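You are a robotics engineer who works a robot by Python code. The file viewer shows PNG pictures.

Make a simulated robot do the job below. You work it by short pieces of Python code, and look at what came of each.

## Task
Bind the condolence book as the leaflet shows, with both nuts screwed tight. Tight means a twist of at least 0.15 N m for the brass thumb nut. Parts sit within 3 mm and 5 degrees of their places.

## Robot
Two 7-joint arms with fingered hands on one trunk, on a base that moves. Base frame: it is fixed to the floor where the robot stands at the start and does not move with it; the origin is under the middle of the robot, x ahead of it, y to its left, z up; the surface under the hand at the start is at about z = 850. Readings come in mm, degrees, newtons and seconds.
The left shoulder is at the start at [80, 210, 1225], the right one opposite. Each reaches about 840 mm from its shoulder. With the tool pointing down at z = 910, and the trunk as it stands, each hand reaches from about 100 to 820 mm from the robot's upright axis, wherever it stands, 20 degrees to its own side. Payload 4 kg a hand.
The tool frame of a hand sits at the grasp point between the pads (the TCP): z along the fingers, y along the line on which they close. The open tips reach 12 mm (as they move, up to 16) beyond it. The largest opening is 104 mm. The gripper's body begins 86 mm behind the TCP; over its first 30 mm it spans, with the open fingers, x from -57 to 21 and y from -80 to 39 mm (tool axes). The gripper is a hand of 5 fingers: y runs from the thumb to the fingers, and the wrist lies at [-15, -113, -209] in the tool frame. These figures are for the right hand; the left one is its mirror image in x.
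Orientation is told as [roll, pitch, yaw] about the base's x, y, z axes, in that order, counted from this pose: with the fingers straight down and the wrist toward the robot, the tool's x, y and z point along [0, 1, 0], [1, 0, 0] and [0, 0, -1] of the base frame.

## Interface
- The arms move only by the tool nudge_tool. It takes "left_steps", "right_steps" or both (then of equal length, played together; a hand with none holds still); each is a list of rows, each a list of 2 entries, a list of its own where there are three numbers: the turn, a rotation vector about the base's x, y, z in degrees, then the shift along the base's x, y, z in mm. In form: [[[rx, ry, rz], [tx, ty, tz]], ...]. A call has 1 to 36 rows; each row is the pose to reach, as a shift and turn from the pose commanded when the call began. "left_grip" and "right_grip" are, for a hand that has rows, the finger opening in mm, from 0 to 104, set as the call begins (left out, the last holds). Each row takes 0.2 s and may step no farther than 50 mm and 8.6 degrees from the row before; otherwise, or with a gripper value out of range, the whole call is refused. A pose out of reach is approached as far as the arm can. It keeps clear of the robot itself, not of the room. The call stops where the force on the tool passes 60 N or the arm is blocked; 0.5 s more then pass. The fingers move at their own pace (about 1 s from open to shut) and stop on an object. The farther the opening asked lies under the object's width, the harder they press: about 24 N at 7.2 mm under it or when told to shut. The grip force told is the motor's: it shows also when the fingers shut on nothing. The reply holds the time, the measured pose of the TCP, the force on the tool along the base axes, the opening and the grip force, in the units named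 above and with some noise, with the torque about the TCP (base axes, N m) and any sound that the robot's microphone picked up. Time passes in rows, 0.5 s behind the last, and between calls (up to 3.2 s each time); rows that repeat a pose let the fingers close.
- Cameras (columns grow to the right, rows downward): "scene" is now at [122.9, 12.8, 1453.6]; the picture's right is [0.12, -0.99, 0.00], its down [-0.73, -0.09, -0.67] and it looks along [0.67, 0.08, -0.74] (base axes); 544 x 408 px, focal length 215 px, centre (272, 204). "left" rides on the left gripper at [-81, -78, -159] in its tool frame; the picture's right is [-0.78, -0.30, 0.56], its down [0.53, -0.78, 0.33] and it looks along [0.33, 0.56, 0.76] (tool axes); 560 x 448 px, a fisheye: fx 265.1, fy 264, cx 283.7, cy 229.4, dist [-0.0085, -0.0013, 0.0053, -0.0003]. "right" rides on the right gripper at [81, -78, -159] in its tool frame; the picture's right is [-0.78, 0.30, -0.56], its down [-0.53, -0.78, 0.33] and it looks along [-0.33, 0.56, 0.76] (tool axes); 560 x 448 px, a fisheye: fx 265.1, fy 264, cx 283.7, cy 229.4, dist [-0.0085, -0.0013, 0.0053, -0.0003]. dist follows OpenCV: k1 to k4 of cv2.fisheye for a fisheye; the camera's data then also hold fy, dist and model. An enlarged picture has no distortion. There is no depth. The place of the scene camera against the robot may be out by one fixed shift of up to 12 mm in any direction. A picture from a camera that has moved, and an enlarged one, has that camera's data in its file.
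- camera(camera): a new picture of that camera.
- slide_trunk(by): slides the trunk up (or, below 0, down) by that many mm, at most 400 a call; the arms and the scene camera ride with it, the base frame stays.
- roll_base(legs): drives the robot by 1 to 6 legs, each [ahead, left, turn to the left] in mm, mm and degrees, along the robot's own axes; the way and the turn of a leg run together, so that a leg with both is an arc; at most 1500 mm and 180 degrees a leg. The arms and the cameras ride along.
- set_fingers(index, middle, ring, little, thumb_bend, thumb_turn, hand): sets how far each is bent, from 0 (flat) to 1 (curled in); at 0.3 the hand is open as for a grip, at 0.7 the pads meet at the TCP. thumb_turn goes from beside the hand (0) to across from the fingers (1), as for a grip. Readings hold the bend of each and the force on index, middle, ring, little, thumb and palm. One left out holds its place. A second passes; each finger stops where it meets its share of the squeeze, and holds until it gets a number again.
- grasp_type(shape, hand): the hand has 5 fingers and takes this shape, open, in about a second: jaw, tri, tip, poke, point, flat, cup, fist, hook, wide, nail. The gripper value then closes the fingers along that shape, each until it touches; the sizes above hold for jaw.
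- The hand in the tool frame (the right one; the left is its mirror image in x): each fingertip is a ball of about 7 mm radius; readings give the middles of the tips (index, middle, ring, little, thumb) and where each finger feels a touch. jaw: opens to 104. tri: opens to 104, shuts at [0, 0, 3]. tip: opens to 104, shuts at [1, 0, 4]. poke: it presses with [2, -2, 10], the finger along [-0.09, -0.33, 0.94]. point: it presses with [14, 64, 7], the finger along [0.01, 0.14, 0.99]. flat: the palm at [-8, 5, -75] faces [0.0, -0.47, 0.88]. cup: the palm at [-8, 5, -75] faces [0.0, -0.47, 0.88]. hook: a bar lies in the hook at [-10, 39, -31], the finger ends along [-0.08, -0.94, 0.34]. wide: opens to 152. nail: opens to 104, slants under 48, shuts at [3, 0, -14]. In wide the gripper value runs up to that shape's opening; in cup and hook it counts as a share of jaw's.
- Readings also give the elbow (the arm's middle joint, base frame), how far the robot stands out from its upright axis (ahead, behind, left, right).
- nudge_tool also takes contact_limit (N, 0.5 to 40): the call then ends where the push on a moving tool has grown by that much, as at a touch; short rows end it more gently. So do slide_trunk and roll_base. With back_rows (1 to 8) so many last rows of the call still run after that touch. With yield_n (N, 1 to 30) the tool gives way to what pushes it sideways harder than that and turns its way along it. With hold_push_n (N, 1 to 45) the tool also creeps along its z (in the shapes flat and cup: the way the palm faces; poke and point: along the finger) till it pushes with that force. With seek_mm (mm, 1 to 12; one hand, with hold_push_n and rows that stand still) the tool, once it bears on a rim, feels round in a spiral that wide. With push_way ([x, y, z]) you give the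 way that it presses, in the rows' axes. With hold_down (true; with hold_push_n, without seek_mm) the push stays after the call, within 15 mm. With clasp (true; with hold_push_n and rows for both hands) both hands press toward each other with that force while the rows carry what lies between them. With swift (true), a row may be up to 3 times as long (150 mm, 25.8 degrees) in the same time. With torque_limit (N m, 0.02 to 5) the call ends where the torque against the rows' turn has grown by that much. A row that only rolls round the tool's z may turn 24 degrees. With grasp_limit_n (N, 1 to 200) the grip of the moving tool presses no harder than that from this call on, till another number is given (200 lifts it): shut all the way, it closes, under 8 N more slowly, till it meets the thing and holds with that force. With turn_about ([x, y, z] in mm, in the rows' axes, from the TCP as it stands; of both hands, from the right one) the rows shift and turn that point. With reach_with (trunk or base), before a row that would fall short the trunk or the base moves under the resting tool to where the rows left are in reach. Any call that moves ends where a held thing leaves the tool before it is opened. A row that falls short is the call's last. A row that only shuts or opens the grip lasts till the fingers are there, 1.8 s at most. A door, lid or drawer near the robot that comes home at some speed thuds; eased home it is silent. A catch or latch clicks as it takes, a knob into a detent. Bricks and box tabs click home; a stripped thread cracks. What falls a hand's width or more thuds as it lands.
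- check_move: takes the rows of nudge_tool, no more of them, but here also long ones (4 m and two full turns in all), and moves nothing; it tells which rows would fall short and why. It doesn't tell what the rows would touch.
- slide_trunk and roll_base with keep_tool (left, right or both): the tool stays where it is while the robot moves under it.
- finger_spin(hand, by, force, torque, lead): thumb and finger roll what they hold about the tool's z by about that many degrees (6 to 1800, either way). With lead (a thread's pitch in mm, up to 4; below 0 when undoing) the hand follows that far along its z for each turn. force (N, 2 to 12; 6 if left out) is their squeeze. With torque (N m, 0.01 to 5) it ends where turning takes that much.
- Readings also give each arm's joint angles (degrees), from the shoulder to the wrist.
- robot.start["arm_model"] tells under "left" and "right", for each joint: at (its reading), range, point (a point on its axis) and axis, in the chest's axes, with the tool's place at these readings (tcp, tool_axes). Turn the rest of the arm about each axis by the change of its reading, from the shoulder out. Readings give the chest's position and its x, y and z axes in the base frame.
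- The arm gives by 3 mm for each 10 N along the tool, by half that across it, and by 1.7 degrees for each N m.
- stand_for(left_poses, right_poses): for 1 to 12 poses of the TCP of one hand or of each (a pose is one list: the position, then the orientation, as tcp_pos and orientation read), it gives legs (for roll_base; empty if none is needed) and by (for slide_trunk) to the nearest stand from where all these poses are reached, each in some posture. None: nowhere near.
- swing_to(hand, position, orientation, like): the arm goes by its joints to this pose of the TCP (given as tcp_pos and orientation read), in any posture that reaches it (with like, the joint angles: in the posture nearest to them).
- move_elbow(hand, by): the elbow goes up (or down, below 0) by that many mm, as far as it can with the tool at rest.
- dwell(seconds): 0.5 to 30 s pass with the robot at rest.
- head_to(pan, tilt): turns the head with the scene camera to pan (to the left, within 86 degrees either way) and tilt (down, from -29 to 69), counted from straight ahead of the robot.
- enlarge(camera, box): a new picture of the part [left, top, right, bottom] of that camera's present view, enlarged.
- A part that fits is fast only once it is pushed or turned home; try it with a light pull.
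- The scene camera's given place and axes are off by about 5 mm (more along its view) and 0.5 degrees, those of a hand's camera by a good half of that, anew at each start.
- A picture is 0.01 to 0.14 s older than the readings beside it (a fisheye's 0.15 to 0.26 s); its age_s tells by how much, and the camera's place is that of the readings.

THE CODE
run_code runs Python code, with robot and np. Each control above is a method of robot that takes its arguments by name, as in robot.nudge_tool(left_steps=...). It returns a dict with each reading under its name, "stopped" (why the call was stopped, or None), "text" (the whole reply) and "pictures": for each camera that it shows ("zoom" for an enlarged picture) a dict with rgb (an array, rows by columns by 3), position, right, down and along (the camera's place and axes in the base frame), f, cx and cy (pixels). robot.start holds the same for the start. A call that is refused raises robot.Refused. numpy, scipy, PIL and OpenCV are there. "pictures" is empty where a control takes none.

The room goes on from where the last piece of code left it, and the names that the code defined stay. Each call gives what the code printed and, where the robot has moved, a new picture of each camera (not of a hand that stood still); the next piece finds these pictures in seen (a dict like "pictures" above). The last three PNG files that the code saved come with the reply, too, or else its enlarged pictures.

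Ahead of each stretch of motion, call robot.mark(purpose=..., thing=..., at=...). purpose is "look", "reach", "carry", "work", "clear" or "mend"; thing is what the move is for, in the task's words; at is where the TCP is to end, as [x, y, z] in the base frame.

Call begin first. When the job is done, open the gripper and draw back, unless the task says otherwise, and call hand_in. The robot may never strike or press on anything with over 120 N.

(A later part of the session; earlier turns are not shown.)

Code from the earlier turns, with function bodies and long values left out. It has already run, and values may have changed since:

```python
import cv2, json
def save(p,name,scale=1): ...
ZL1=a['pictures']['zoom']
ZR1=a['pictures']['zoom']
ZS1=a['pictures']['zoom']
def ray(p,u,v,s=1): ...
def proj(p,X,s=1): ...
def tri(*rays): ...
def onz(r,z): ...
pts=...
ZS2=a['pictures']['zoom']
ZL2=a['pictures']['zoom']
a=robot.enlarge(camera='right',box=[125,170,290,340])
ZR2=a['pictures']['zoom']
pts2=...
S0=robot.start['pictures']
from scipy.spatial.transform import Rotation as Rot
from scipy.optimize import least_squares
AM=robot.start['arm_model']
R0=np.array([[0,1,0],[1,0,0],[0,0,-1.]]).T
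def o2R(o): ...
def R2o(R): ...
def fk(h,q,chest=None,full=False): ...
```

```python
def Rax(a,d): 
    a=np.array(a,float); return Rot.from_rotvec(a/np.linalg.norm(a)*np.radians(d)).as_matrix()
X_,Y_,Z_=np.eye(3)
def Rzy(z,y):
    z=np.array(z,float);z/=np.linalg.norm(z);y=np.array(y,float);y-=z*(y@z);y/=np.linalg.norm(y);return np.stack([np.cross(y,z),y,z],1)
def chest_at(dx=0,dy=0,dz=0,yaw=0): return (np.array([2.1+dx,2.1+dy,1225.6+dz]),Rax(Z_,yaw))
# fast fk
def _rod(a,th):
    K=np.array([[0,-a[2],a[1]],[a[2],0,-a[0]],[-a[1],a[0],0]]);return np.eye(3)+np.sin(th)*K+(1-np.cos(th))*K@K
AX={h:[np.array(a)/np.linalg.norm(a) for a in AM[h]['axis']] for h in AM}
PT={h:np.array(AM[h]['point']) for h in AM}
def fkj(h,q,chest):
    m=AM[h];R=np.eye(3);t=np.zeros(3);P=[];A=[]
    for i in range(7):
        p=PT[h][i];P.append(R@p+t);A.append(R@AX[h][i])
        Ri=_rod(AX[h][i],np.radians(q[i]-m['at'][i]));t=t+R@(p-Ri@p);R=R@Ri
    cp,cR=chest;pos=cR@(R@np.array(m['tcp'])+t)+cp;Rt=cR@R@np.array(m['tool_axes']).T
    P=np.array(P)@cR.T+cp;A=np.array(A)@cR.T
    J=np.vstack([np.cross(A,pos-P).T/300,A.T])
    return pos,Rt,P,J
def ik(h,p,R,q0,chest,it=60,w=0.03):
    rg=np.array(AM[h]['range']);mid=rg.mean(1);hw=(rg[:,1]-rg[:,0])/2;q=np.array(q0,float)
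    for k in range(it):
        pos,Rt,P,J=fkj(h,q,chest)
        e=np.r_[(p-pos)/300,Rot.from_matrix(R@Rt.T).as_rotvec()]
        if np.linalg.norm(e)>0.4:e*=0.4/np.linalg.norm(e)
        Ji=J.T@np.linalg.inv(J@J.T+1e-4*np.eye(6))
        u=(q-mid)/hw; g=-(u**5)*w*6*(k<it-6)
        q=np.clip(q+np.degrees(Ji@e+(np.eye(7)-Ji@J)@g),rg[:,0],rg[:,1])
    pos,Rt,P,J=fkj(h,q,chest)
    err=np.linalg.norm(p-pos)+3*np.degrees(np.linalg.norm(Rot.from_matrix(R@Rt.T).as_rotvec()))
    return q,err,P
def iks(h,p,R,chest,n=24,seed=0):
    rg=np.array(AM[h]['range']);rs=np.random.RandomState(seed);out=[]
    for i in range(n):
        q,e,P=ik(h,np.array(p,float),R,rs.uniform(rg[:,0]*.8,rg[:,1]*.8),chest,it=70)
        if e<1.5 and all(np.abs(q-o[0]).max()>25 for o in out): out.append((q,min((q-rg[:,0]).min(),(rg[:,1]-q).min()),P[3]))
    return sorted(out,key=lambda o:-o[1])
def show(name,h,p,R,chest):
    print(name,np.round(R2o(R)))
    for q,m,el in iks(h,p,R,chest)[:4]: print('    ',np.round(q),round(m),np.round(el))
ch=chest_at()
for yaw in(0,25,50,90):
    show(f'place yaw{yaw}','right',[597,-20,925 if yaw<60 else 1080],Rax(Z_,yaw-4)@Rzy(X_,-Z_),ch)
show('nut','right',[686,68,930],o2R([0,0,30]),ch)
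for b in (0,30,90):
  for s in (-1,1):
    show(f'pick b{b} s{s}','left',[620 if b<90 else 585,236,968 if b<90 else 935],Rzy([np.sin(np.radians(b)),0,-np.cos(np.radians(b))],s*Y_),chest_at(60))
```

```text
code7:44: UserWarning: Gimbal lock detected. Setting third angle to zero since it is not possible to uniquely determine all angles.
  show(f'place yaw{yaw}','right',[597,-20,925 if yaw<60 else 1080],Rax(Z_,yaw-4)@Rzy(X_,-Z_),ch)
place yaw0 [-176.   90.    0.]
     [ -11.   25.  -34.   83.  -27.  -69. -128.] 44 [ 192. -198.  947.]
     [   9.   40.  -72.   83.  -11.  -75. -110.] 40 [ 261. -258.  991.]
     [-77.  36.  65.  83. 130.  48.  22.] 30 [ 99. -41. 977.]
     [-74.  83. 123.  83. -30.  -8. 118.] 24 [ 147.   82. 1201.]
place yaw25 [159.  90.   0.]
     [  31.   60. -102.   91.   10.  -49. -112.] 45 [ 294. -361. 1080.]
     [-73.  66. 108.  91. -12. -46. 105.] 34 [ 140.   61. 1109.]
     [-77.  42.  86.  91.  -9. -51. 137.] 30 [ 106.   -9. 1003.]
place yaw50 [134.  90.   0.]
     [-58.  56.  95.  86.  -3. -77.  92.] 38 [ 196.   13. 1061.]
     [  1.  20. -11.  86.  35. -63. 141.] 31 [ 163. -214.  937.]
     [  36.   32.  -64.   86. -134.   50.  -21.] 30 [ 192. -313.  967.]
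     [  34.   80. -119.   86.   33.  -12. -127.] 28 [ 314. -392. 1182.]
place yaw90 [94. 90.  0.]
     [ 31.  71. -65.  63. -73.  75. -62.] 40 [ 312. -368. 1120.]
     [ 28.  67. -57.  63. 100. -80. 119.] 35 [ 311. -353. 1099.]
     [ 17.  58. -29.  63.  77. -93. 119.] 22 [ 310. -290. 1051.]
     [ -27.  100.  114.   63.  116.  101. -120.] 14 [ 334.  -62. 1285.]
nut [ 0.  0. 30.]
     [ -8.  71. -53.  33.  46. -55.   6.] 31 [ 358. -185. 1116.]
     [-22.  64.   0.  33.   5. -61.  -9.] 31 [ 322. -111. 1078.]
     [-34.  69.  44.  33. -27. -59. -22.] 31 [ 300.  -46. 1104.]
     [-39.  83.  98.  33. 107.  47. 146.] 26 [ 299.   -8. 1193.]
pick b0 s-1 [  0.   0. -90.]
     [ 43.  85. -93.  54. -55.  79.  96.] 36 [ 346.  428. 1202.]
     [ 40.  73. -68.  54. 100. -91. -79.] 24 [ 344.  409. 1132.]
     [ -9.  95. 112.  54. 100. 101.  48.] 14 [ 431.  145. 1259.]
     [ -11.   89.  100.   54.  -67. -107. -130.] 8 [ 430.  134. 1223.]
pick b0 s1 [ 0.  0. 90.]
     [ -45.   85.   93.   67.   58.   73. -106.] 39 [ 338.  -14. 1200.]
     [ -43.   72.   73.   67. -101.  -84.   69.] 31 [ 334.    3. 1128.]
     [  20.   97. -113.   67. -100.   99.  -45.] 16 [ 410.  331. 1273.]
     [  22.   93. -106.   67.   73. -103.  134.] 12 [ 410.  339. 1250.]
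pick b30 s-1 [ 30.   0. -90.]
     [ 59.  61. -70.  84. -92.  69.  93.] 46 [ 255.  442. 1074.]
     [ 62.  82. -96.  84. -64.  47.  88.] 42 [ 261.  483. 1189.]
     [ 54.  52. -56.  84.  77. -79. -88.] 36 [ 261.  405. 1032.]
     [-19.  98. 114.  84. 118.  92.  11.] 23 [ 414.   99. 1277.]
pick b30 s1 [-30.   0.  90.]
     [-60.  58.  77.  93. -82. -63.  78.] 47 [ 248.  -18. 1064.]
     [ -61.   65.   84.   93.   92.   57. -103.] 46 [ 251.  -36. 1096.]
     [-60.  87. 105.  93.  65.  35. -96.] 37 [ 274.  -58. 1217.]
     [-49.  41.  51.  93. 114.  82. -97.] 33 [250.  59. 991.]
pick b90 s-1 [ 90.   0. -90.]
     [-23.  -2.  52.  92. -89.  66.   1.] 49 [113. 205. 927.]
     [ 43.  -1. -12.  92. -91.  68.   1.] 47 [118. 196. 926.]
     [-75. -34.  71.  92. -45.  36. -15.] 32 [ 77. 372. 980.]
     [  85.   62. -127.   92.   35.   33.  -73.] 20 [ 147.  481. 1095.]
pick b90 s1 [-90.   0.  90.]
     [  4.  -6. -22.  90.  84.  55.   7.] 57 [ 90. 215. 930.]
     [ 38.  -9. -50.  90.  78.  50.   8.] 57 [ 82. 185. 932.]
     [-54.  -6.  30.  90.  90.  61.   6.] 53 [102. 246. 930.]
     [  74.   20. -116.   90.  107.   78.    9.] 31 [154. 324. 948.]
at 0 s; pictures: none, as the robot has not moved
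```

```python
import time,warnings; warnings.filterwarnings('ignore')
from scipy.optimize import minimize
from scipy.spatial.transform import Slerp
# sheet frame: columns L,T,N ; origin: middle of the spine edge
R_rack=Rax(Z_,-4)@np.stack([X_,Z_,-Y_],1); R_jig=Rax(Z_,-4)@np.stack([-Y_,X_,Z_],1)
def gL(b,s):
    z=[np.sin(np.radians(b)),-np.cos(np.radians(b)),0]
    return (np.array([60,47,0.]) if b<50 else np.array([12,10,0.])),Rzy(z,[0,0,-s])
def gR(c): return np.array([110,-47,0.]),Rzy([-np.sin(np.radians(c)),np.cos(np.radians(c)),0],[0,0,-1])
def marg(h,q):
    rg=np.array(AM[h]['range']);return np.minimum(q-rg[:,0],rg[:,1]-q)
ch=chest_at(40,40)
def search(b,s,c,qL0,qR0):
    pl,Rl=gL(b,s);pr,Rr=gR(c)
    W=np.array([1,1,.7,1,.6,.7,.5])
    def res(x):
        qa,qb,qc,qd=x[:7],x[7:14],x[14:21],x[21:28]
        pa,Ra,Pa,_=fkj('left',qa,ch);pb,Rb,Pb,_=fkj('left',qb,ch);pc,Rc,Pc,_=fkj('right',qc,ch);pd,Rd,Pd,_=fkj('right',qd,ch)
        Rs=Rb@Rl.T;ps=pb-Rs@pl
        r=[(pa-(np.array([575,238,921])+R_rack@pl))*2,Rot.from_matrix(Ra@(R_rack@Rl).T).as_rotvec(degrees=True)*8,
           (pd-(np.array([648,83,930])+R_jig@pr))*2,Rot.from_matrix(Rd@(R_jig@Rr).T).as_rotvec(degrees=True)*8,
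           (pc-(ps+Rs@pr))*2,Rot.from_matrix(Rc@(Rs@Rr).T).as_rotvec(degrees=True)*8,
           (qa-qb)*W,(qc-qd)*W]
        for h,q in(('left',qa),('left',qb),('right',qc),('right',qd)): r.append(np.maximum(0,30-marg(h,q))*2)
        cen=ps+Rs@[82,0,0]
        r.append([max(0,1070-cen[2])*2,max(0,cen[0]-640),max(0,450-cen[0]),max(0,1000-Pb[6][2]),max(0,1000-Pc[6][2]),max(0,Pa[3][2]-1130)*.3,max(0,Pd[3][2]-1100)*.3,max(0,230-Pa[3][1])*.3,max(0,Pd[3][1]+130)*.3])
        return np.concatenate(r)
    o=least_squares(res,np.r_[qL0,qL0,qR0,qR0],max_nfev=40)
    x=o.x;pb,Rb,_,_=fkj('left',x[7:14],ch);Rs=Rb@Rl.T
    print(f'b{b} s{s} c{c} cost',round(np.sqrt(2*o.cost)),'cen',np.round(pb-Rs@pl+Rs@[82,0,0]),'L',Rs[:,0],'T',Rs[:,1],'N',Rs[:,2]);print(np.round(x.reshape(4,7)))
qR0=[-11,25,-34,83,-27,-69,-128]
t=time.time()
for b,s,q in[(0,-1,[40,73,-68,54,100,-91,-79]),(30,-1,[54,52,-56,84,77,-79,-88]),(90,-1,[70,40,-90,92,40,-60,-130]),(90,-1,[43,-1,-12,92,-91,68,1]),(90,1,[4,-6,-22,90,84,55,7]),(90,1,[-50,30,70,90,-60,-60,140]),(30,1,[-60,58,77,93,-82,-63,78])]:
    search(b,s,0,q,qR0)
print(time.time()-t)
```

```text
b0 s-1 c0 cost 92 cen [ 460.   78. 1130.] L [ 0.84 -0.52 -0.17] T [0.39 0.36 0.85] N [-0.38 -0.77  0.51]
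[[  31.   79.  -75.   43.  108.  -87.  -84.]
 [  31.   82.  -63.   66.  142. -103.  -62.]
 [ -71.  -18.   41.  105.  -33.   29. -120.]
 [ -67.   12.   39.   97.  -36.  -59. -146.]]
b30 s-1 c0 cost 72 cen [ 450.  159. 1091.] L [ 0.74 -0.49 -0.47] T [0.66 0.37 0.66] N [-0.15 -0.79  0.59]
[[  50.   68.  -76.   75.   97.  -63.  -90.]
 [  53.   72.  -64.   78.  139.  -95.  -67.]
 [ -65.  -14.   17.  109.  -23.    4. -124.]
 [ -57.   11.   27.   97.  -35.  -62. -144.]]
b90 s-1 c0 cost 89 cen [ 523.  204. 1070.] L [ 0.61 -0.79 -0.12] T [0.78 0.56 0.28] N [-0.15 -0.26  0.95]
[[  77.    5.  -58.   91.   89.  -61. -172.]
 [  77.   20.  -51.   85.  134.  -86. -102.]
 [  15.   22.  -71.  113.   -7.  -56. -143.]
 [  17.   20.  -62.   97.  -23.  -73. -127.]]
b90 s-1 c0 cost 54 cen [ 521.  193. 1070.] L [ 0.7  -0.71  0.01] T [0.68 0.67 0.3 ] N [-0.22 -0.21  0.95]
[[ -80.  -17.   87.   88.  -71.   48.   -3.]
 [ -78.  -23.   93.   89.  -31.   77.   59.]
 [  25.   71. -108.  114.   -6.  -50.  -97.]
 [  23.   64. -108.   97.    7.  -79.  -82.]]
b90 s1 c0 cost 81 cen [ 605.  125. 1092.] L [ 0.61 -0.47  0.64] T [0.36 0.88 0.3 ] N [-0.71  0.05  0.71]
[[ -78.   -3.   52.   86.   89.   58.    7.]
 [ -77.  -21.   60.  105.  124.   -4.   57.]
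 [  38.   83. -111.  102.  -27.  -25. -109.]
 [  23.   65. -109.   97.    7.  -78.  -82.]]
b90 s1 c0 cost 122 cen [ 630.   68. 1070.] L [ 0.79 -0.58  0.22] T [0.46 0.78 0.42] N [-0.41 -0.23  0.88]
[[ -22.   -1.   -1.   91.  -84.  -56.  174.]
 [ -18.    5.    6.  118.    9.  -55.  145.]
 [  49.   69. -104.   92.  -13.    2. -112.]
 [  26.   55. -102.   97.    0.  -78.  -92.]]
b30 s1 c0 cost 93 cen [ 576.  -24. 1072.] L [ 0.29 -0.82  0.5 ] T [0.53 0.57 0.63] N [-0.8   0.08  0.6 ]
[[  -9.   36.  -11.   84.  -37. -100.  101.]
 [  -2.   49.   -2.   77.   51.  -97.   63.]
 [ -68.  -17.   54.  105.  -52.    8. -144.]
 [ -69.   13.   42.   97.  -37.  -59. -147.]]
6.6705756187438965
at 0 s; pictures: none, as the robot has not moved
```

```python
a=robot.enlarge(camera='right',box=[28,78,122,172]); save(a['pictures']['zoom'],'a.png',1.8); ZR3=a['pictures']['zoom']
print(a.keys()); print(a['text'])
a=robot.enlarge(camera='right',box=[130,165,224,259]); save(a['pictures']['zoom'],'b.png',1.8); ZR4=a['pictures']['zoom']
a=robot.enlarge(camera='left',box=[395,70,489,164]); save(a['pictures']['zoom'],'c.png',1.8); ZL4=a['pictures']['zoom']
for i in range(3):
    a=robot.camera(camera='right'); print(a['pictures']['right']['position'],a['pictures']['right']['along']*100,a.get('right_tcp_pos'))
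for z in (ZR3,ZR4,ZL4): print(z['f'],z['cx'],z['cy'],z['position'])
```

```text
dict_keys(['stopped', 'text', '1.12 times; it has an f, cx and cy of its own', 'pictures'])
1.12 times; it has an f, cx and cy of its own
[ 456.6   38.6 1314.8] [ 55.46 -33.61 -76.12] None
[ 456.6   38.6 1314.8] [ 55.46 -33.61 -76.12] None
[ 456.6   38.6 1314.8] [ 55.46 -33.61 -76.12] None
296.4 635.5 635.5 [ 456.6   38.6 1314.8]
1262.2 849.8 377.9 [ 456.6   38.6 1314.8]
761.1 -348.3 736.5 [ 367.3  255.3 1264.8]
at 0 s; pictures: a.png, b.png, c.png
```

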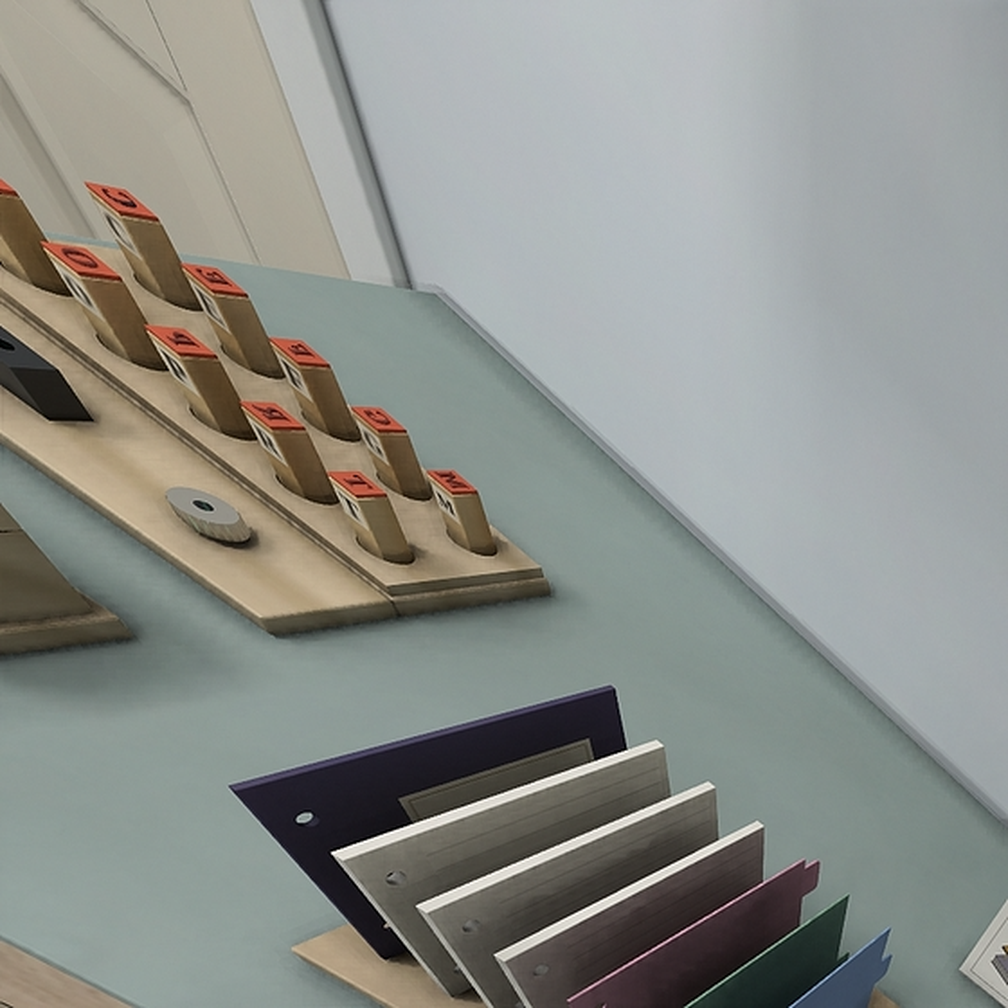

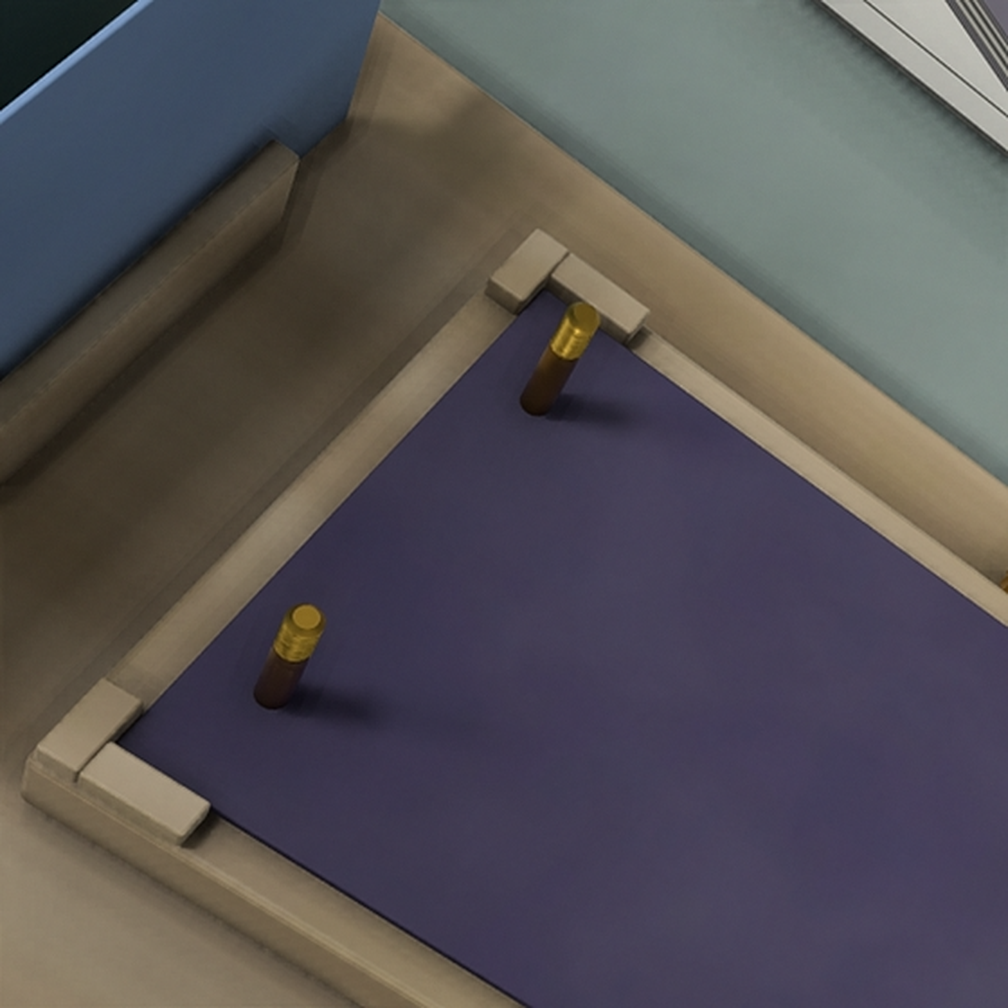

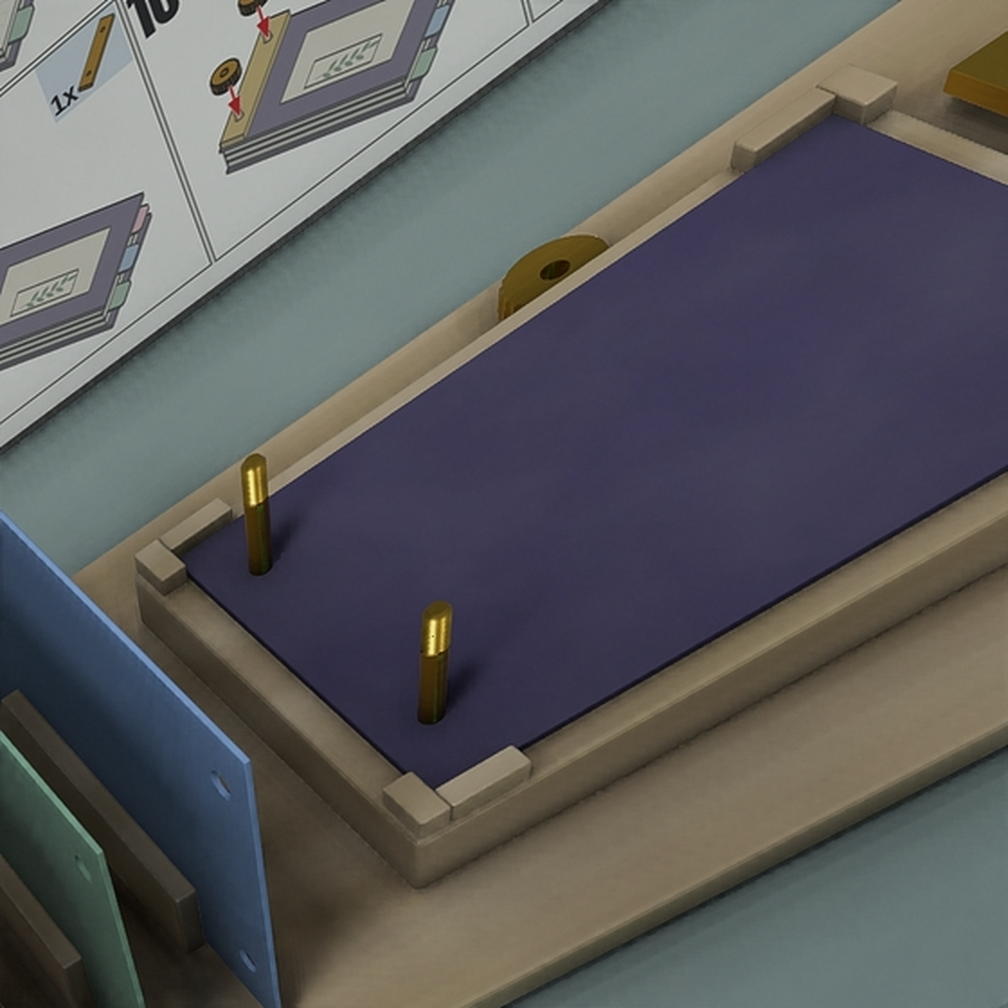

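```python
ch=chest_at()
def gL(b=15,s=-1): return np.array([76,46,0.]),Rzy([np.sin(np.radians(b)),-np.cos(np.radians(b)),0],[0,0,-s])
def gR(c=0): return np.array([110,-46,0.]),Rzy([-np.sin(np.radians(c)),np.cos(np.radians(c)),0],[0,0,-1])
pl,Rl=gL();pr,Rr=gR(0)
qLp,e,P=ik('left',np.array([575,238,921])+R_rack@pl,R_rack@Rl,[50,68,-76,75,97,-63,-90],ch);print(qLp,e,P[3])
qRp,e,P=ik('right',np.array([648,83,930])+R_jig@pr,R_jig@Rr,[9,40,-72,83,-11,-75,-110],ch);print(qRp,e,P[3])
for cen in ([520,130,1100],[560,100,1100],[500,60,1100]):
  for roll,yaw,pit in[(-40,-30,0),(-50,-40,0),(-50,-50,0),(-60,-50,15),(-40,-50,15),(-30,-50,0),(-40,-60,0)]:
    Rs=Rax(Z_,yaw)@Rax(Y_,pit)@Rax(X_,roll)@np.stack([X_,Z_,-Y_],1);ps=np.array(cen)-Rs@[82,0,0]
    qa,ea,Pa=ik('left',ps+Rs@pl,Rs@Rl,qLp,ch);qb,eb,Pb=ik('right',ps+Rs@pr,Rs@Rr,qRp,ch)
    print(cen,roll,yaw,pit,np.round(qa),round(ea),round(marg('left',qa).min()),np.round(qb),round(eb),round(marg('right',qb).min()),np.round(Pb[3]),np.round(Pb[6]))
```

```text
[ 29.43  74.98 -59.19  35.08  94.5  -83.77 -99.49] 3.5556761935069666e-13 [ 320.82  366.59 1139.39]
[  11.77   43.2   -77.26   84.4    -7.97  -76.4  -106.7 ] 2.884107657335781e-13 [ 273.45 -269.66 1004.35]
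[520, 130, 1100] -40 -30 0 [  31.   74.  -44.   40.  127. -113.  -91.] 0 2 [  21.   19.  -53.   82.  -55.   29. -106.] 0 65 [ 155. -255.  938.] [440. -35. 993.]
[520, 130, 1100] -50 -40 0 [  14.   89.  -19.    2.  101. -115. -112.] 145 0 [ 40.  38. -94.  97. -50.  -8. -93.] 0 50 [ 209. -343.  990.] [ 402.  -30. 1027.]
[520, 130, 1100] -50 -50 0 [   4.  108.  -26.    2.   97. -115. -134.] 358 0 [ 36.  34. -96. 100. -52. -25. -96.] 0 47 [ 206. -326.  979.] [ 376.   -8. 1027.]
[520, 130, 1100] -60 -50 15 [   2.  111.  -22.    2.   97. -115. -122.] 424 0 [ 33.  44. -97. 108. -22. -36. -99.] 0 39 [ 245. -341. 1012.] [ 362.   -6. 1060.]
[520, 130, 1100] -40 -50 15 [  -4.  111.  -37.    2.   94. -115. -128.] 352 0 [ 27.  21. -84.  91. -95. -23. -52.] 0 56 [ 164. -274.  944.] [370.  24. 993.]
[520, 130, 1100] -30 -50 0 [  11.   94.  -35.    2.   99. -115. -121.] 146 0 [  22.   38.  -97.   78. -106.  -45.  -37.] 0 50 [ 245. -299.  992.] [405.  16. 963.]
[520, 130, 1100] -40 -60 0 [  -7.  114.  -39.    2.   93. -115. -150.] 431 0 [ 25.  25. -89.  90. -86. -36. -73.] 0 57 [ 187. -280.  954.] [368.  27. 993.]
[560, 100, 1100] -40 -30 0 [  19.   80.  -36.   23.  117. -115.  -97.] 0 0 [  22.   26.  -52.   75.  -49.   34. -107.] 0 65 [ 184. -269.  950.] [480. -65. 993.]
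[560, 100, 1100] -50 -40 0 [   4.  104.  -24.    2.   98. -115. -129.] 292 0 [ 41.  39. -88.  92. -48.   1. -93.] 0 55 [ 209. -347.  992.] [ 442.  -60. 1027.]
[560, 100, 1100] -50 -50 0 [  -6.  115.  -30.    2.   96. -115. -145.] 469 0 [ 39.  37. -92.  96. -50. -17. -93.] 0 51 [ 209. -338.  987.] [ 416.  -38. 1027.]
[560, 100, 1100] -60 -50 15 [  -6.  119.  -25.    2.   95. -115. -134.] 538 0 [ 37.  49. -96. 104. -17. -28. -98.] 0 43 [ 250. -363. 1032.] [ 402.  -36. 1060.]
[560, 100, 1100] -40 -50 15 [ -16.  118.  -42.    2.   91. -115. -139.] 481 0 [ -37.    8.    7.   88.  -48.    9. -117.] 0 55 [  98. -193.  926.] [410.  -6. 993.]
[560, 100, 1100] -30 -50 0 [  -5.  109.  -39.    2.   93. -115. -140.] 293 0 [  25.   43.  -98.   74. -108.  -44.  -27.] 0 49 [ 260. -313. 1009.] [445. -14. 963.]
[560, 100, 1100] -40 -60 0 [ -18.  120.  -45.    2.   92. -115. -160.] 537 0 [ 28.  28. -86.  88. -89. -30. -66.] 0 59 [ 193. -293.  960.] [408.  -3. 993.]
[500, 60, 1100] -40 -30 0 [  28.   68.  -43.   55.  124. -103.  -83.] 0 12 [ 51.  16. -73.  90. -60.  39. -99.] 0 56 [ 112. -280.  935.] [ 420. -105.  993.]
[500, 60, 1100] -50 -40 0 [  19.   72.  -39.   32.  129. -115.  -92.] 13 0 [  63.   38. -105.  105.  -51.    2.  -93.] 0 42 [ 148. -385.  992.] [ 382. -100. 1027.]
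[500, 60, 1100] -50 -50 0 [   5.   90.  -20.    2.  101. -115. -114.] 156 0 [  60.   38. -112.  109.  -58.  -19.  -88.] 0 35 [ 158. -385.  994.] [ 356.  -78. 1027.]
[500, 60, 1100] -60 -50 15 [   2.   97.  -16.    2.   99. -115. -106.] 239 0 [  54.   48. -110.  117.  -23.  -30.  -96.] 0 30 [ 198. -406. 1031.] [ 342.  -76. 1060.]
[500, 60, 1100] -40 -50 15 [  -1.   97.  -31.    2.   98. -115. -107.] 162 0 [  55.   31. -114.  101.  -94.  -28.  -44.] 0 33 [ 157. -354.  973.] [350. -46. 993.]
[500, 60, 1100] -30 -50 0 [  17.   85.  -58.   32.  131. -115. -102.] 26 0 [  43.   41. -113.   88. -110.  -45.  -32.] 0 34 [ 214. -362. 1004.] [385. -54. 963.]
[500, 60, 1100] -40 -60 0 [  -5.  104.  -32.    2.   97. -115. -132.] 271 0 [  52.   32. -114.  101.  -87.  -38.  -67.] 0 33 [ 168. -352.  976.] [348. -43. 993.]
at 0 s; pictures: none, as the robot has not moved
```

```python
def search2(b,c,ch,qL0=[50,68,-76,75,97,-63,-90],qR0=[12,43,-77,84,-8,-76,-107],q6max=None):
    pl,Rl=gL(b);pr,Rr=gR(c)
    W=np.array([1,1,.7,1,.6,.7,.5])
    def res(x):
        qa,qb,qc,qd=x[:7],x[7:14],x[14:21],x[21:28]
        pa,Ra,Pa,_=fkj('left',qa,ch);pb,Rb,Pb,_=fkj('left',qb,ch);pc,Rc,Pc,_=fkj('right',qc,ch);pd,Rd,Pd,_=fkj('right',qd,ch)
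        Rs=Rb@Rl.T;ps=pb-Rs@pl
        r=[(pa-(np.array([575,270,921])+R_rack@pl))*2,Rot.from_matrix(Ra@(R_rack@Rl).T).as_rotvec(degrees=True)*8,
           (pd-(np.array([648,83,930])+R_jig@pr))*2,Rot.from_matrix(Rd@(R_jig@Rr).T).as_rotvec(degrees=True)*8,
           (pc-(ps+Rs@pr))*2,Rot.from_matrix(Rc@(Rs@Rr).T).as_rotvec(degrees=True)*8,
           (qa-qb)*W,(qc-qd)*W]
        for h,q in(('left',qa),('left',qb),('right',qc),('right',qd)): r.append(np.maximum(0,30-marg(h,q))*2)
        cen=ps+Rs@[82,0,0]
        r.append([max(0,1085-cen[2])*2,max(0,cen[0]-640),max(0,480-cen[0]),max(0,1000-Pb[6][2]),max(0,1000-Pc[6][2]),max(0,Pa[3][2]-1130)*.3,max(0,Pd[3][2]-1050)*.3,max(0,ch[0][1]+230-Pa[3][1])*.3,max(0,Pd[3][1]+200-ch[0][1]),max(0,Pc[3][1]+200-ch[0][1]),
          0 if q6max is None else max(0,qc[5]-q6max)*3])
        return np.concatenate(r)
    o=least_squares(res,np.r_[qL0,qL0,qR0,qR0],max_nfev=60)
    x=o.x;pb,Rb,_,_=fkj('left',x[7:14],ch);Rs=Rb@Rl.T
    e=Rot.from_matrix(Rs@np.stack([X_,Z_,-Y_],1).T).as_euler('xyz',degrees=True)
    print(f'b{b} c{c} ch',ch[0],'cost',round(np.sqrt(2*o.cost)),'cen',np.round(pb-Rs@pl+Rs@[82,0,0]),'rpy',np.round(e),'T',Rs[:,1],'N',Rs[:,2]);print(np.round(x.reshape(4,7)))
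for ch in(chest_at(),chest_at(70,40),chest_at(70,40,50)):
    for b,c in((15,0),(25,0),(15,15)): search2(b,c,ch)
```

```text
b15 c0 ch [   2.1    2.1 1225.6] cost 83 cen [ 508.  148. 1154.] rpy [-51.  21. -18.] T [0.45 0.67 0.59] N [ 0.08 -0.69  0.72]
[[  33.   77.  -66.   33.  101.  -83. -103.]
 [  40.   75.  -51.   48.  139. -101.  -62.]
 [  34.   62.  -96.   95.   -0.    9.  -97.]
 [  15.   57.  -94.   85.    4.  -75.  -93.]]
b25 c0 ch [   2.1    2.1 1225.6] cost 74 cen [ 495.  172. 1139.] rpy [-54.  24. -21.] T [0.51 0.67 0.54] N [ 0.09 -0.66  0.74]
[[  40.   73.  -67.   46.  102.  -75. -105.]
 [  48.   71.  -52.   55.  139.  -98.  -65.]
 [  31.   60.  -96.   99.    1.   -1.  -97.]
 [  15.   56.  -93.   85.    3.  -76.  -93.]]
b15 c15 ch [   2.1    2.1 1225.6] cost 82 cen [ 488.  107. 1159.] rpy [-51.  20. -24.] T [0.52 0.62 0.59] N [-0.01 -0.68  0.73]
[[  33.   77.  -65.   34.  101.  -83. -103.]
 [  36.   74.  -50.   52.  140. -101.  -61.]
 [  44.   63. -100.   96.    1.   22. -108.]
 [  27.   57.  -99.   91.    5.  -60. -105.]]
b15 c0 ch [  72.1   42.1 1225.6] cost 74 cen [ 488.  186. 1150.] rpy [-55.  29. -23.] T [0.57 0.65 0.5 ] N [ 0.15 -0.68  0.72]
[[  45.   70.  -69.   63.   98.  -80.  -87.]
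 [  51.   65.  -52.   70.  142.  -99.  -48.]
 [  42.   57. -104.  118.   -4.  -13.  -93.]
 [  28.   51. -103.  103.   -4.  -83.  -92.]]
b25 c0 ch [  72.1   42.1 1225.6] cost 68 cen [ 485.  198. 1130.] rpy [-59.  29. -27.] T [0.61 0.66 0.44] N [ 0.15 -0.64  0.75]
[[  51.   65.  -69.   73.   94.  -73.  -90.]
 [  57.   61.  -55.   74.  140.  -96.  -55.]
 [  39.   56. -105.  119.   -5.  -20.  -92.]
 [  28.   51. -103.  102.   -4.  -83.  -92.]]
b15 c15 ch [  72.1   42.1 1225.6] cost 72 cen [ 479.  151. 1153.] rpy [-56.  27. -27.] T [0.61 0.62 0.5 ] N [ 0.08 -0.67  0.74]
[[  45.   69.  -67.   63.   96.  -81.  -87.]
 [  46.   64.  -52.   71.  141.  -97.  -49.]
 [  53.   60. -109.  116.   -3.    6. -104.]
 [  42.   53. -110.  108.   -2.  -65. -104.]]
b15 c0 ch [  72.1   42.1 1275.6] cost 74 cen [ 502.  184. 1161.] rpy [-51.  25. -20.] T [0.52 0.64 0.57] N [ 0.09 -0.7   0.71]
[[  45.   65.  -71.   61.   95.  -77.  -91.]
 [  52.   65.  -57.   68.  140.  -98.  -58.]
 [  46.   46. -106.  108.  -15.    0.  -96.]
 [  34.   35. -101.   96.  -18.  -74. -100.]]
b25 c0 ch [  72.1   42.1 1275.6] cost 68 cen [ 492.  200. 1145.] rpy [-56.  29. -25.] T [0.59 0.64 0.49] N [ 0.13 -0.67  0.73]
[[  52.   62.  -74.   70.   94.  -68.  -95.]
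 [  58.   62.  -60.   72.  139.  -95.  -61.]
 [  43.   46. -108.  111.  -14.  -10.  -94.]
 [  33.   37. -102.   96.  -16.  -75.  -98.]]
b15 c15 ch [  72.1   42.1 1275.6] cost 72 cen [ 483.  144. 1154.] rpy [-52.  22. -27.] T [0.56 0.6  0.56] N [-0.   -0.68  0.73]
[[  45.   65.  -70.   61.   95.  -77.  -91.]
 [  48.   63.  -58.   72.  140.  -97.  -60.]
 [  58.   49. -114.  107.  -11.   17. -112.]
 [  50.   38. -110.  101.  -12.  -56. -113.]]
at 0 s; pictures: none, as the robot has not moved
```

```python
ch=chest_at()
LOG=[];last={k:v for k,v in robot.start.items() if k not in('pictures','arm_model')}
def meas(h): return np.array(last[h+'_tcp_pos'],float),o2R(last[h+'_orientation'])
CMD={h:meas(h) for h in('left','right')}
def rv(A,B): return Rot.from_matrix(A@B.T).as_rotvec(degrees=True)   # turn that takes B to A
def lerp(a,b,t): return a[0]+(b[0]-a[0])*t,Rot.from_rotvec(rv(b[1],a[1])*t,degrees=True).as_matrix()@a[1]
def dist(a,b): return max(np.linalg.norm(a[0]-b[0]),np.linalg.norm(rv(a[1],b[1]))*5.5)
def dense(start,wps):
    # wps: (p,R,v,blend)  v: mm a row on the way to it, blend: mm
    P=[start]+[(np.array(w[0],float),w[1]) for w in wps];out=[start];V=[wps[0][2]];cur=start
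    for i,w in enumerate(wps):
        a,b=P[i],P[i+1];L=max(dist(a,b),1e-6);bl=w[3] if len(w)>3 and i<len(wps)-1 else 0
        if bl: 
            c=P[i+2];L2=max(dist(b,c),1e-6);e=lerp(a,b,1-min(bl/L,.5));s=lerp(b,c,min(bl/L2,.5))
        else: e=b
        n=max(2,int(dist(cur,e)/3))
        for t in np.linspace(0,1,n+1)[1:]: out.append(lerp(cur,e,t));V.append(w[2])
        cur=e
        if bl:
            for t in np.linspace(0,1,25)[1:]: out.append(lerp(lerp(e,b,t),lerp(b,s,t),t));V.append(w[2]*(1-t)+wps[i+1][2]*t)
            cur=s
    return out,np.array(V,float)
def timed(D,V,acc=14):
    ds=np.array([max(dist(D[i],D[i+1]),1e-6) for i in range(len(D)-1)]);v=np.minimum(V,45.);v[0]=min(v[0],4);v[-1]=min(v[-1],2)
    for i in range(len(ds)): v[i+1]=min(v[i+1],np.sqrt(v[i]**2+2*acc*ds[i]))
    for i in range(len(ds))[::-1]: v[i]=min(v[i],np.sqrt(v[i+1]**2+2*acc*ds[i]))
    return np.r_[0,np.cumsum(ds*2/(v[1:]+v[:-1]))]
def sample(D,T,n):
    out=[]
    for t in np.linspace(0,T[-1],n+1)[1:]:
        i=min(np.searchsorted(T,t,side='right')-1,len(T)-2);out.append(lerp(D[i],D[i+1],min(1,(t-T[i])/(T[i+1]-T[i]))))
    return out
def path(h,wps,n=None,start=None):
    D,V=dense(start or CMD[h],wps);T=timed(D,V);return sample(D,T,max(n or 0,int(np.ceil(T[-1]))))
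def jwps(h,q0,q1,goal,start,k=8,v=45):
    # way points along a straight joint path, bent so that it joins start and goal exactly
    F=[fkj(h,np.array(q0)+(np.array(q1)-np.array(q0))*t,ch)[:2] for t in np.linspace(0,1,k+1)];W=[]
    for i in range(1,k+1):
        t=i/k;dp=(start[0]-F[0][0])*(1-t)+(goal[0]-F[-1][0])*t;dr=rv(start[1],F[0][1])*(1-t)+rv(goal[1],F[-1][1])*t
        W.append((F[i][0]+dp,Rot.from_rotvec(dr,degrees=True).as_matrix()@F[i][1],v,40))
    return W
def torows(h,ps,start=None):
    p0,Rr0=start or CMD[h];rows=[];prev=np.zeros(3)
    for p,R in ps:
        r=rv(R,Rr0);nr=np.linalg.norm(r)
        if nr>90:
            r2=r-360*r/nr
            if np.linalg.norm(r2-prev)<np.linalg.norm(r-prev): r=r2
        prev=r;rows.append([[round(float(x),3) for x in r],[round(float(x),2) for x in p-p0]])
    return rows
def note(r,show=True):
    last.update({k:v for k,v in r.items() if k not in('pictures',)});LOG.append(r)
    if show:
        if r.get('stopped'): print('STOPPED',r['stopped'])
        for h in('left','right'):
            if h+'_tcp_pos' in r:
                p,R=meas(h);print(h,p,'err',p-CMD[h][0],rv(R,CMD[h][1]),'F',r.get(h+'_contact_force'),'M',r.get(h+'_torque'),'w',r.get(h+'_width'),r.get(h+'_grip_force'),'ff',r.get(h+'_finger forces'),'q',np.round(r.get(h+'_joint angles',[0])))
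        ks=[k for k in r if k not in robot.start]
        print('t',r.get('time'),r.get('chest position'),{k:r[k] for k in ks})
    return r
def go(L=None,R=None,lg=None,rg=None,show=True,**kw):
    n=max(len(L or []),len(R or []));a=dict(kw)
    for h,ps,g in(('left',L,lg),('right',R,rg)):
        if ps:
            ps=ps+[ps[-1]]*(n-len(ps));a[h+'_steps']=torows(h,ps)
            if g is not None:a[h+'_grip']=g
    r=robot.nudge_tool(**a)
    for h,ps in(('left',L),('right',R)):
        if ps:CMD[h]=ps[-1]
    note(r,show)
    if r.get('stopped'):
        for h,ps in(('left',L),('right',R)):
            if ps:CMD[h]=meas(h)
    return r
def both(wl,wr):
    n=max(len(path('left',wl)),len(path('right',wr)));return path('left',wl,n),path('right',wr,n)
def check(L=None,R=None):
    a={}
    for h,ps in(('left',L),('right',R)):
        if ps:a[h+'_steps']=torows(h,ps)
    print(robot.check_move(**a)['text'])
pl,Rl=gL(20);pl=np.array([76,45,0.]);pr,Rr=gR(0)
R_ho=Rot.from_euler('xyz',[-52,22,-20],degrees=True).as_matrix()@np.stack([X_,Z_,-Y_],1);p_ho=np.array([500,160,1120])-R_ho@[82,0,0]
HO_L=(p_ho+R_ho@pl,R_ho@Rl);HO_R=(p_ho+R_ho@pr,R_ho@Rr)
def back(P,d): return (P[0]-P[1][:,2]*d,P[1])
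WAIT_R=back(HO_R,70)
G=(np.array([573.5,238,921])+R_rack@pl,R_rack@Rl);HOV=(G[0]+[-12,0,60],G[1])
qH,e,_=ik('left',*HOV,[40,73,-67,46,102,-75,-105],ch);print(qH,e)
qW,e,_=ik('right',*WAIT_R,[31,60,-96,99,1,-1,-97],ch);print(qW,e)
wl=jwps('left',last['left_joint angles'],qH,HOV,CMD['left']);wr=jwps('right',last['right_joint angles'],qW,WAIT_R,CMD['right'])
for a,b in zip(wl,wr):print(a[0],b[0],b[1][:,2],b[1][:,1])
L,R=both(wl,wr);print(len(L));check(L,R)
```

```text
[ 36.7   77.   -60.1   49.7   96.75 -83.33 -92.54] 7.413754923932632e-14
[  51.22   45.39 -104.5    98.62  -28.04   15.29  -86.57] 1.7745690571963007e-13
[ 468.23  319.08 1094.6 ] [ 598.83  -99.11 1211.9 ] [ 0.36 -0.34 -0.87] [0.93 0.14 0.33]
[ 490.5   301.86 1083.08] [ 635.66 -125.71 1270.51] [ 0.6  -0.61 -0.52] [0.8  0.4  0.45]
[ 512.56  285.07 1071.36] [ 653.48 -116.77 1309.84] [ 0.73 -0.68 -0.08] [0.66 0.66 0.36]
[ 534.87  269.24 1059.78] [ 658.07  -79.46 1312.19] [ 0.78 -0.54  0.31] [0.54 0.84 0.1 ]
[ 557.95  255.1  1048.82] [ 648.23  -29.42 1272.13] [ 0.8  -0.24  0.56] [ 0.41  0.89 -0.21]
[ 582.38  243.57 1039.04] [ 616.72   17.86 1199.11] [0.76 0.12 0.64] [ 0.26  0.84 -0.47]
[ 608.71  235.73 1031.16] [ 556.54   53.21 1114.37] [0.66 0.44 0.61] [ 0.1   0.75 -0.65]
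[ 637.31  232.7  1026.  ] [ 467.99   74.37 1043.29] [0.49 0.66 0.57] [-0.07  0.68 -0.73]
28
every row is in reach
left fingertips at the last pose, as now bent (base frame): [[628.0, 174.0, 1022.0], [644.0, 172.0, 1027.0], [659.0, 170.0, 1036.0], [666.0, 173.0, 1059.0], [642.0, 291.0, 1025.0]]
right fingertips at the last pose, as now bent (base frame): [[469.0, 113.0, 1002.0], [454.0, 120.0, 1008.0], [438.0, 122.0, 1012.0], [415.0, 113.0, 1008.0], [471.0, 35.0, 1089.0]]
at 0 s; pictures: scene
```

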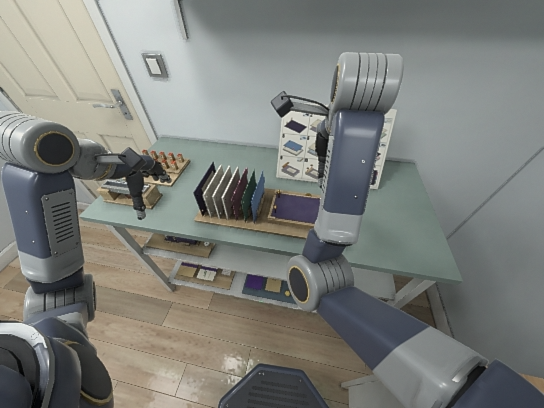

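```python
def sim(h,ps,q0=None,every=3):
    q=np.array(last[h+'_joint angles'] if q0 is None else q0,float)
    for i,(p,R) in enumerate(ps):
        q,e,P=ik(h,p,R,q,ch,it=14,w=0.01)
        if every and (i%every==0 or i==len(ps)-1): print(i,np.round(p),np.round(q),round(e,1),'elb',np.round(P[3]),'wr',np.round(P[6]))
    return q
print(rv(WAIT_R[1],CMD['right'][1]))
wl=[(*HOV,45)]
wr=[(*WAIT_R,45)]
L,R=both(wl,wr);print(len(L));sim('right',R);sim('left',L,every=6);check(L,R)
```

```text
[113.76  97.   -76.3 ]
24
0 [ 535.  -43. 1156.] [ -39.   69.   21.   88.  -37. -114.   -2.] 0.0 elb [ 288.  -33. 1101.] wr [ 467.  -60. 1310.]
3 [ 527.  -29. 1143.] [ -46.   77.   41.   84.  -48. -113.    2.] 0.0 elb [ 270.    8. 1144.] wr [ 484.  -74. 1301.]
6 [ 518.  -12. 1127.] [ -50.   88.   64.   81.  -58. -110.   10.] 0.0 elb [ 257.   32. 1206.] wr [ 500.  -95. 1274.]
9 [ 508.    4. 1111.] [ -49.   97.   85.   82.  -64. -107.   18.] 0.0 elb [ 258.   30. 1260.] wr [ 504. -114. 1232.]
12 [ 498.   21. 1094.] [ -46.  101.  102.   86.  -62. -105.   25.] 0.0 elb [ 268.   16. 1287.] wr [ 494. -126. 1179.]
15 [ 489.   38. 1078.] [ -44.  101.  117.   91.  -54. -106.   33.] 0.0 elb [ 279.    5. 1291.] wr [ 470. -125. 1121.]
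18 [ 479.   55. 1062.] [ -43.   97.  130.   95.  -41. -108.   41.] 0.0 elb [ 283.    5. 1277.] wr [ 435. -109. 1066.]
21 [ 470.   70. 1047.] [ -48.   92.  140.   98.  -22. -110.   53.] 0.0 elb [ 269.   22. 1250.] wr [ 395.  -80. 1023.]
23 [ 468.   74. 1043.] [ -53.   88.  139.   99.  -11. -112.   60.] 0.0 elb [ 249.   38. 1230.] wr [ 385.  -71. 1014.]
0 [ 447.  335. 1105.] [  59.   59.  -36.  112.   52. -111.   13.] 0.0 elb [ 196.  431. 1058.] wr [ 376.  351. 1258.]
6 [ 493.  311. 1086.] [ 67.  67. -54. 104.  68. -88.  -3.] 0.0 elb [ 172.  466. 1098.] wr [ 420.  345. 1236.]
12 [ 552.  279. 1061.] [ 59.  70. -59.  87.  81. -78. -37.] 0.0 elb [ 208.  458. 1113.] wr [ 490.  335. 1209.]
18 [ 612.  246. 1037.] [ 45.  74. -60.  63.  93. -80. -75.] 0.0 elb [ 270.  423. 1134.] wr [ 568.  317. 1185.]
23 [ 637.  233. 1026.] [ 37.  77. -59.  50.  96. -84. -92.] 0.0 elb [ 302.  397. 1148.] wr [ 604.  307. 1175.]
every row is in reach
left fingertips at the last pose, as now bent (base frame): [[628.0, 174.0, 1022.0], [644.0, 172.0, 1027.0], [659.0, 170.0, 1036.0], [666.0, 173.0, 1059.0], [642.0, 291.0, 1025.0]]
right fingertips at the last pose, as now bent (base frame): [[469.0, 113.0, 1002.0], [454.0, 120.0, 1008.0], [438.0, 122.0, 1012.0], [415.0, 113.0, 1008.0], [471.0, 35.0, 1089.0]]
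at 0 s; pictures: scene
```

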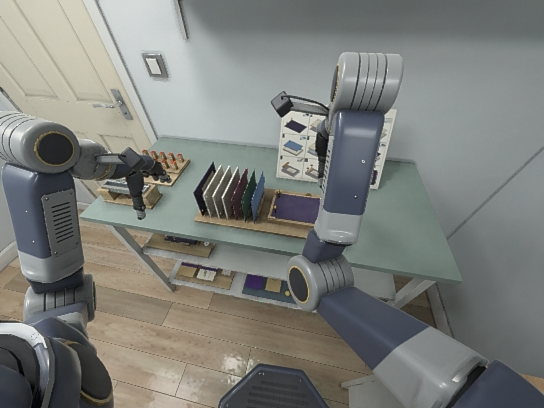

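```python
R_pl=R_jig@Rr
MID=(np.array([535,-10,1010.]),R_pl)
qM,e,_=ik('right',*MID,[12,50,-85,90,-4,-60,-100],ch);print(qM,e)
w=jwps('right',last['right_joint angles'],qM,MID,CMD['right'],k=6)
s=CMD['right'][0]
wr=[(0.3*x[0]+0.7*(s+(MID[0]-s)*(i+1)/6),x[1],45,60) for i,x in enumerate(w)]
L,R=both(wl,wr);print(len(L));sim('right',R);check(L,R)
```

```text
[ 10.53  57.62 -85.52 100.47   5.33 -95.68 -97.53] 3.084046030378326e-13
26
0 [ 536.  -44. 1157.] [ -39.   68.   19.   89.  -37. -113.   -4.] 0.0 elb [ 287.  -35. 1096.] wr [ 463.  -57. 1310.]
3 [ 539.  -44. 1151.] [ -46.   64.   22.   93.  -44. -104.  -20.] 0.0 elb [ 257.  -16. 1080.] wr [ 449.  -36. 1295.]
6 [ 541.  -41. 1142.] [-51.  58.  22.  96. -48. -95. -38.] 0.0 elb [ 227.  -15. 1051.] wr [ 433.  -12. 1269.]
9 [ 543.  -37. 1130.] [-54.  50.  20.  98. -49. -88. -54.] 0.0 elb [ 203.  -29. 1020.] wr [ 419.    7. 1237.]
12 [ 544.  -31. 1114.] [-55.  43.  17.  99. -49. -82. -70.] 0.0 elb [184. -51. 993.] wr [ 408.   21. 1202.]
15 [ 544.  -24. 1093.] [-54.  36.  14. 100. -47. -79. -87.] 0.0 elb [169. -76. 972.] wr [ 400.   28. 1165.]
18 [ 543.  -17. 1068.] [ -53.   30.   11.  100.  -44.  -78. -106.] 0.0 elb [ 158. -101.  957.] wr [ 392.   27. 1131.]
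21 [ 540.  -13. 1037.] [ -49.   25.    8.  101.  -40.  -79. -126.] 0.0 elb [ 150. -123.  947.] wr [ 386.   22. 1102.]
24 [ 535.  -10. 1012.] [ -45.   23.    3.  101.  -37.  -82. -142.] 0.0 elb [ 148. -138.  942.] wr [ 383.   16. 1083.]
25 [ 535.  -10. 1010.] [ -44.   23.    2.  100.  -36.  -82. -143.] 0.0 elb [ 149. -141.  942.] wr [ 383.   16. 1081.]
every row is in reach
left fingertips at the last pose, as now bent (base frame): [[628.0, 174.0, 1022.0], [644.0, 172.0, 1027.0], [659.0, 170.0, 1036.0], [666.0, 173.0, 1059.0], [642.0, 291.0, 1025.0]]
right fingertips at the last pose, as now bent (base frame): [[535.0, -17.0, 953.0], [538.0, 0.0, 952.0], [535.0, 17.0, 952.0], [517.0, 33.0, 954.0], [535.0, -11.0, 1070.0]]
at 0 s; pictures: scene
```

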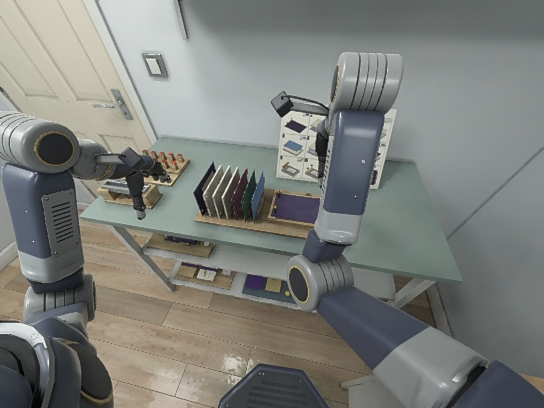

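```python
robot.mark(purpose='reach',thing='first page block',at=[float(x) for x in HOV[0]])
r=go(L,R,lg=13,rg=40)
print(r['text'])
```

```text
left [ 635.6  230.9 1024.9] err [-1.71 -1.8  -1.1 ] [ 0.19 -0.11 -0.1 ] F [-0.5, 0.5, -1.0] M [0.0, 0.02, -0.02] w 12.2 0.1 ff [0.0, 0.1, 0.0, 0.0, 0.0, 0.0] q [ 33.  72. -44.  52.  82. -91. -91.]
right [ 534.7   -9.3 1012.4] err [-0.3  0.7  2.4] [-0.01  0.2  -0.3 ] F [-0.6, 0.3, 0.1] M [-0.02, -0.04, 0.02] w 40.7 0.0 ff [0.0, 0.0, 0.1, 0.1, 0.0, 0.0] q [ -29.   24.  -18.  102.  -32.  -87. -138.]
t 6.3 [2.3, 1.6, 1225.6] {"left joints allow a turn about the tool's z of": [80.0, -270.0], "right joints allow a turn about the tool's z of": [90.0, -70.0]}
time: 6.3
left_tcp_pos: [635.6, 230.9, 1024.9]
left_orientation: [20.1, 0.2, -94.1]
left_contact_force: [-0.5, 0.5, -1.0]
left_torque: [0.0, 0.02, -0.02]
left_width: 12.2
left_grip_force: 0.1
left_shape: jaw
left_bend: [0.65, 0.65, 0.65, 0.65, 0.65, 1.0]
left_finger forces: [0.0, 0.1, 0.0, 0.0, 0.0, 0.0]
left_fingertips: [[-5.8, 12.5, 4.4], [10.2, 13.0, 4.3], [26.6, 14.6, 0.0], [43.1, 16.1, -12.3], [-0.1, -14.3, 2.6]]
left_joint angles: [33.0, 71.5, -44.2, 52.0, 81.8, -90.6, -91.2]
left_elbow: [310.2, 374.5, 1117.9]
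right_tcp_pos: [534.7, -9.3, 1012.4]
right_orientation: [6.8, 89.8, -177.5]
right_contact_force: [-0.6, 0.3, 0.1]
right_torque: [-0.02, -0.04, 0.02]
right_width: 40.7
right_grip_force: 0.0
right_shape: jaw
right_bend: [0.55, 0.55, 0.54, 0.54, 0.55, 1.0]
right_finger forces: [0.0, 0.0, 0.1, 0.1, 0.0, 0.0]
right_fingertips: [[5.8, 26.8, 4.0], [-11.2, 27.0, 2.5], [-27.1, 27.7, 0.2], [-42.2, 29.8, -11.8], [-0.5, -28.4, 3.2]]
right_joint angles: [-28.8, 23.7, -18.0, 101.6, -31.9, -87.2, -137.5]
right_elbow: [173.3, -162.9, 944.7]
left joints allow a turn about the tool's z of: [80.0, -270.0]
right joints allow a turn about the tool's z of: [90.0, -70.0]
trunk travel left (down, up): [-600.0, 240.0]
robot x, y, heading: [-5.3, 5.2, -0.1]
stands out: [680.0, 270.0, 447.0, 296.0]
chest position: [2.3, 1.6, 1225.6]
chest axes: [[1.0, 0.0, -0.0028], [0.0, 1.0, -0.001], [0.0028, 0.001, 1.0]]
head pan, tilt: [6.9, 47.5]
at 6 s; pictures: scene, right, left
```

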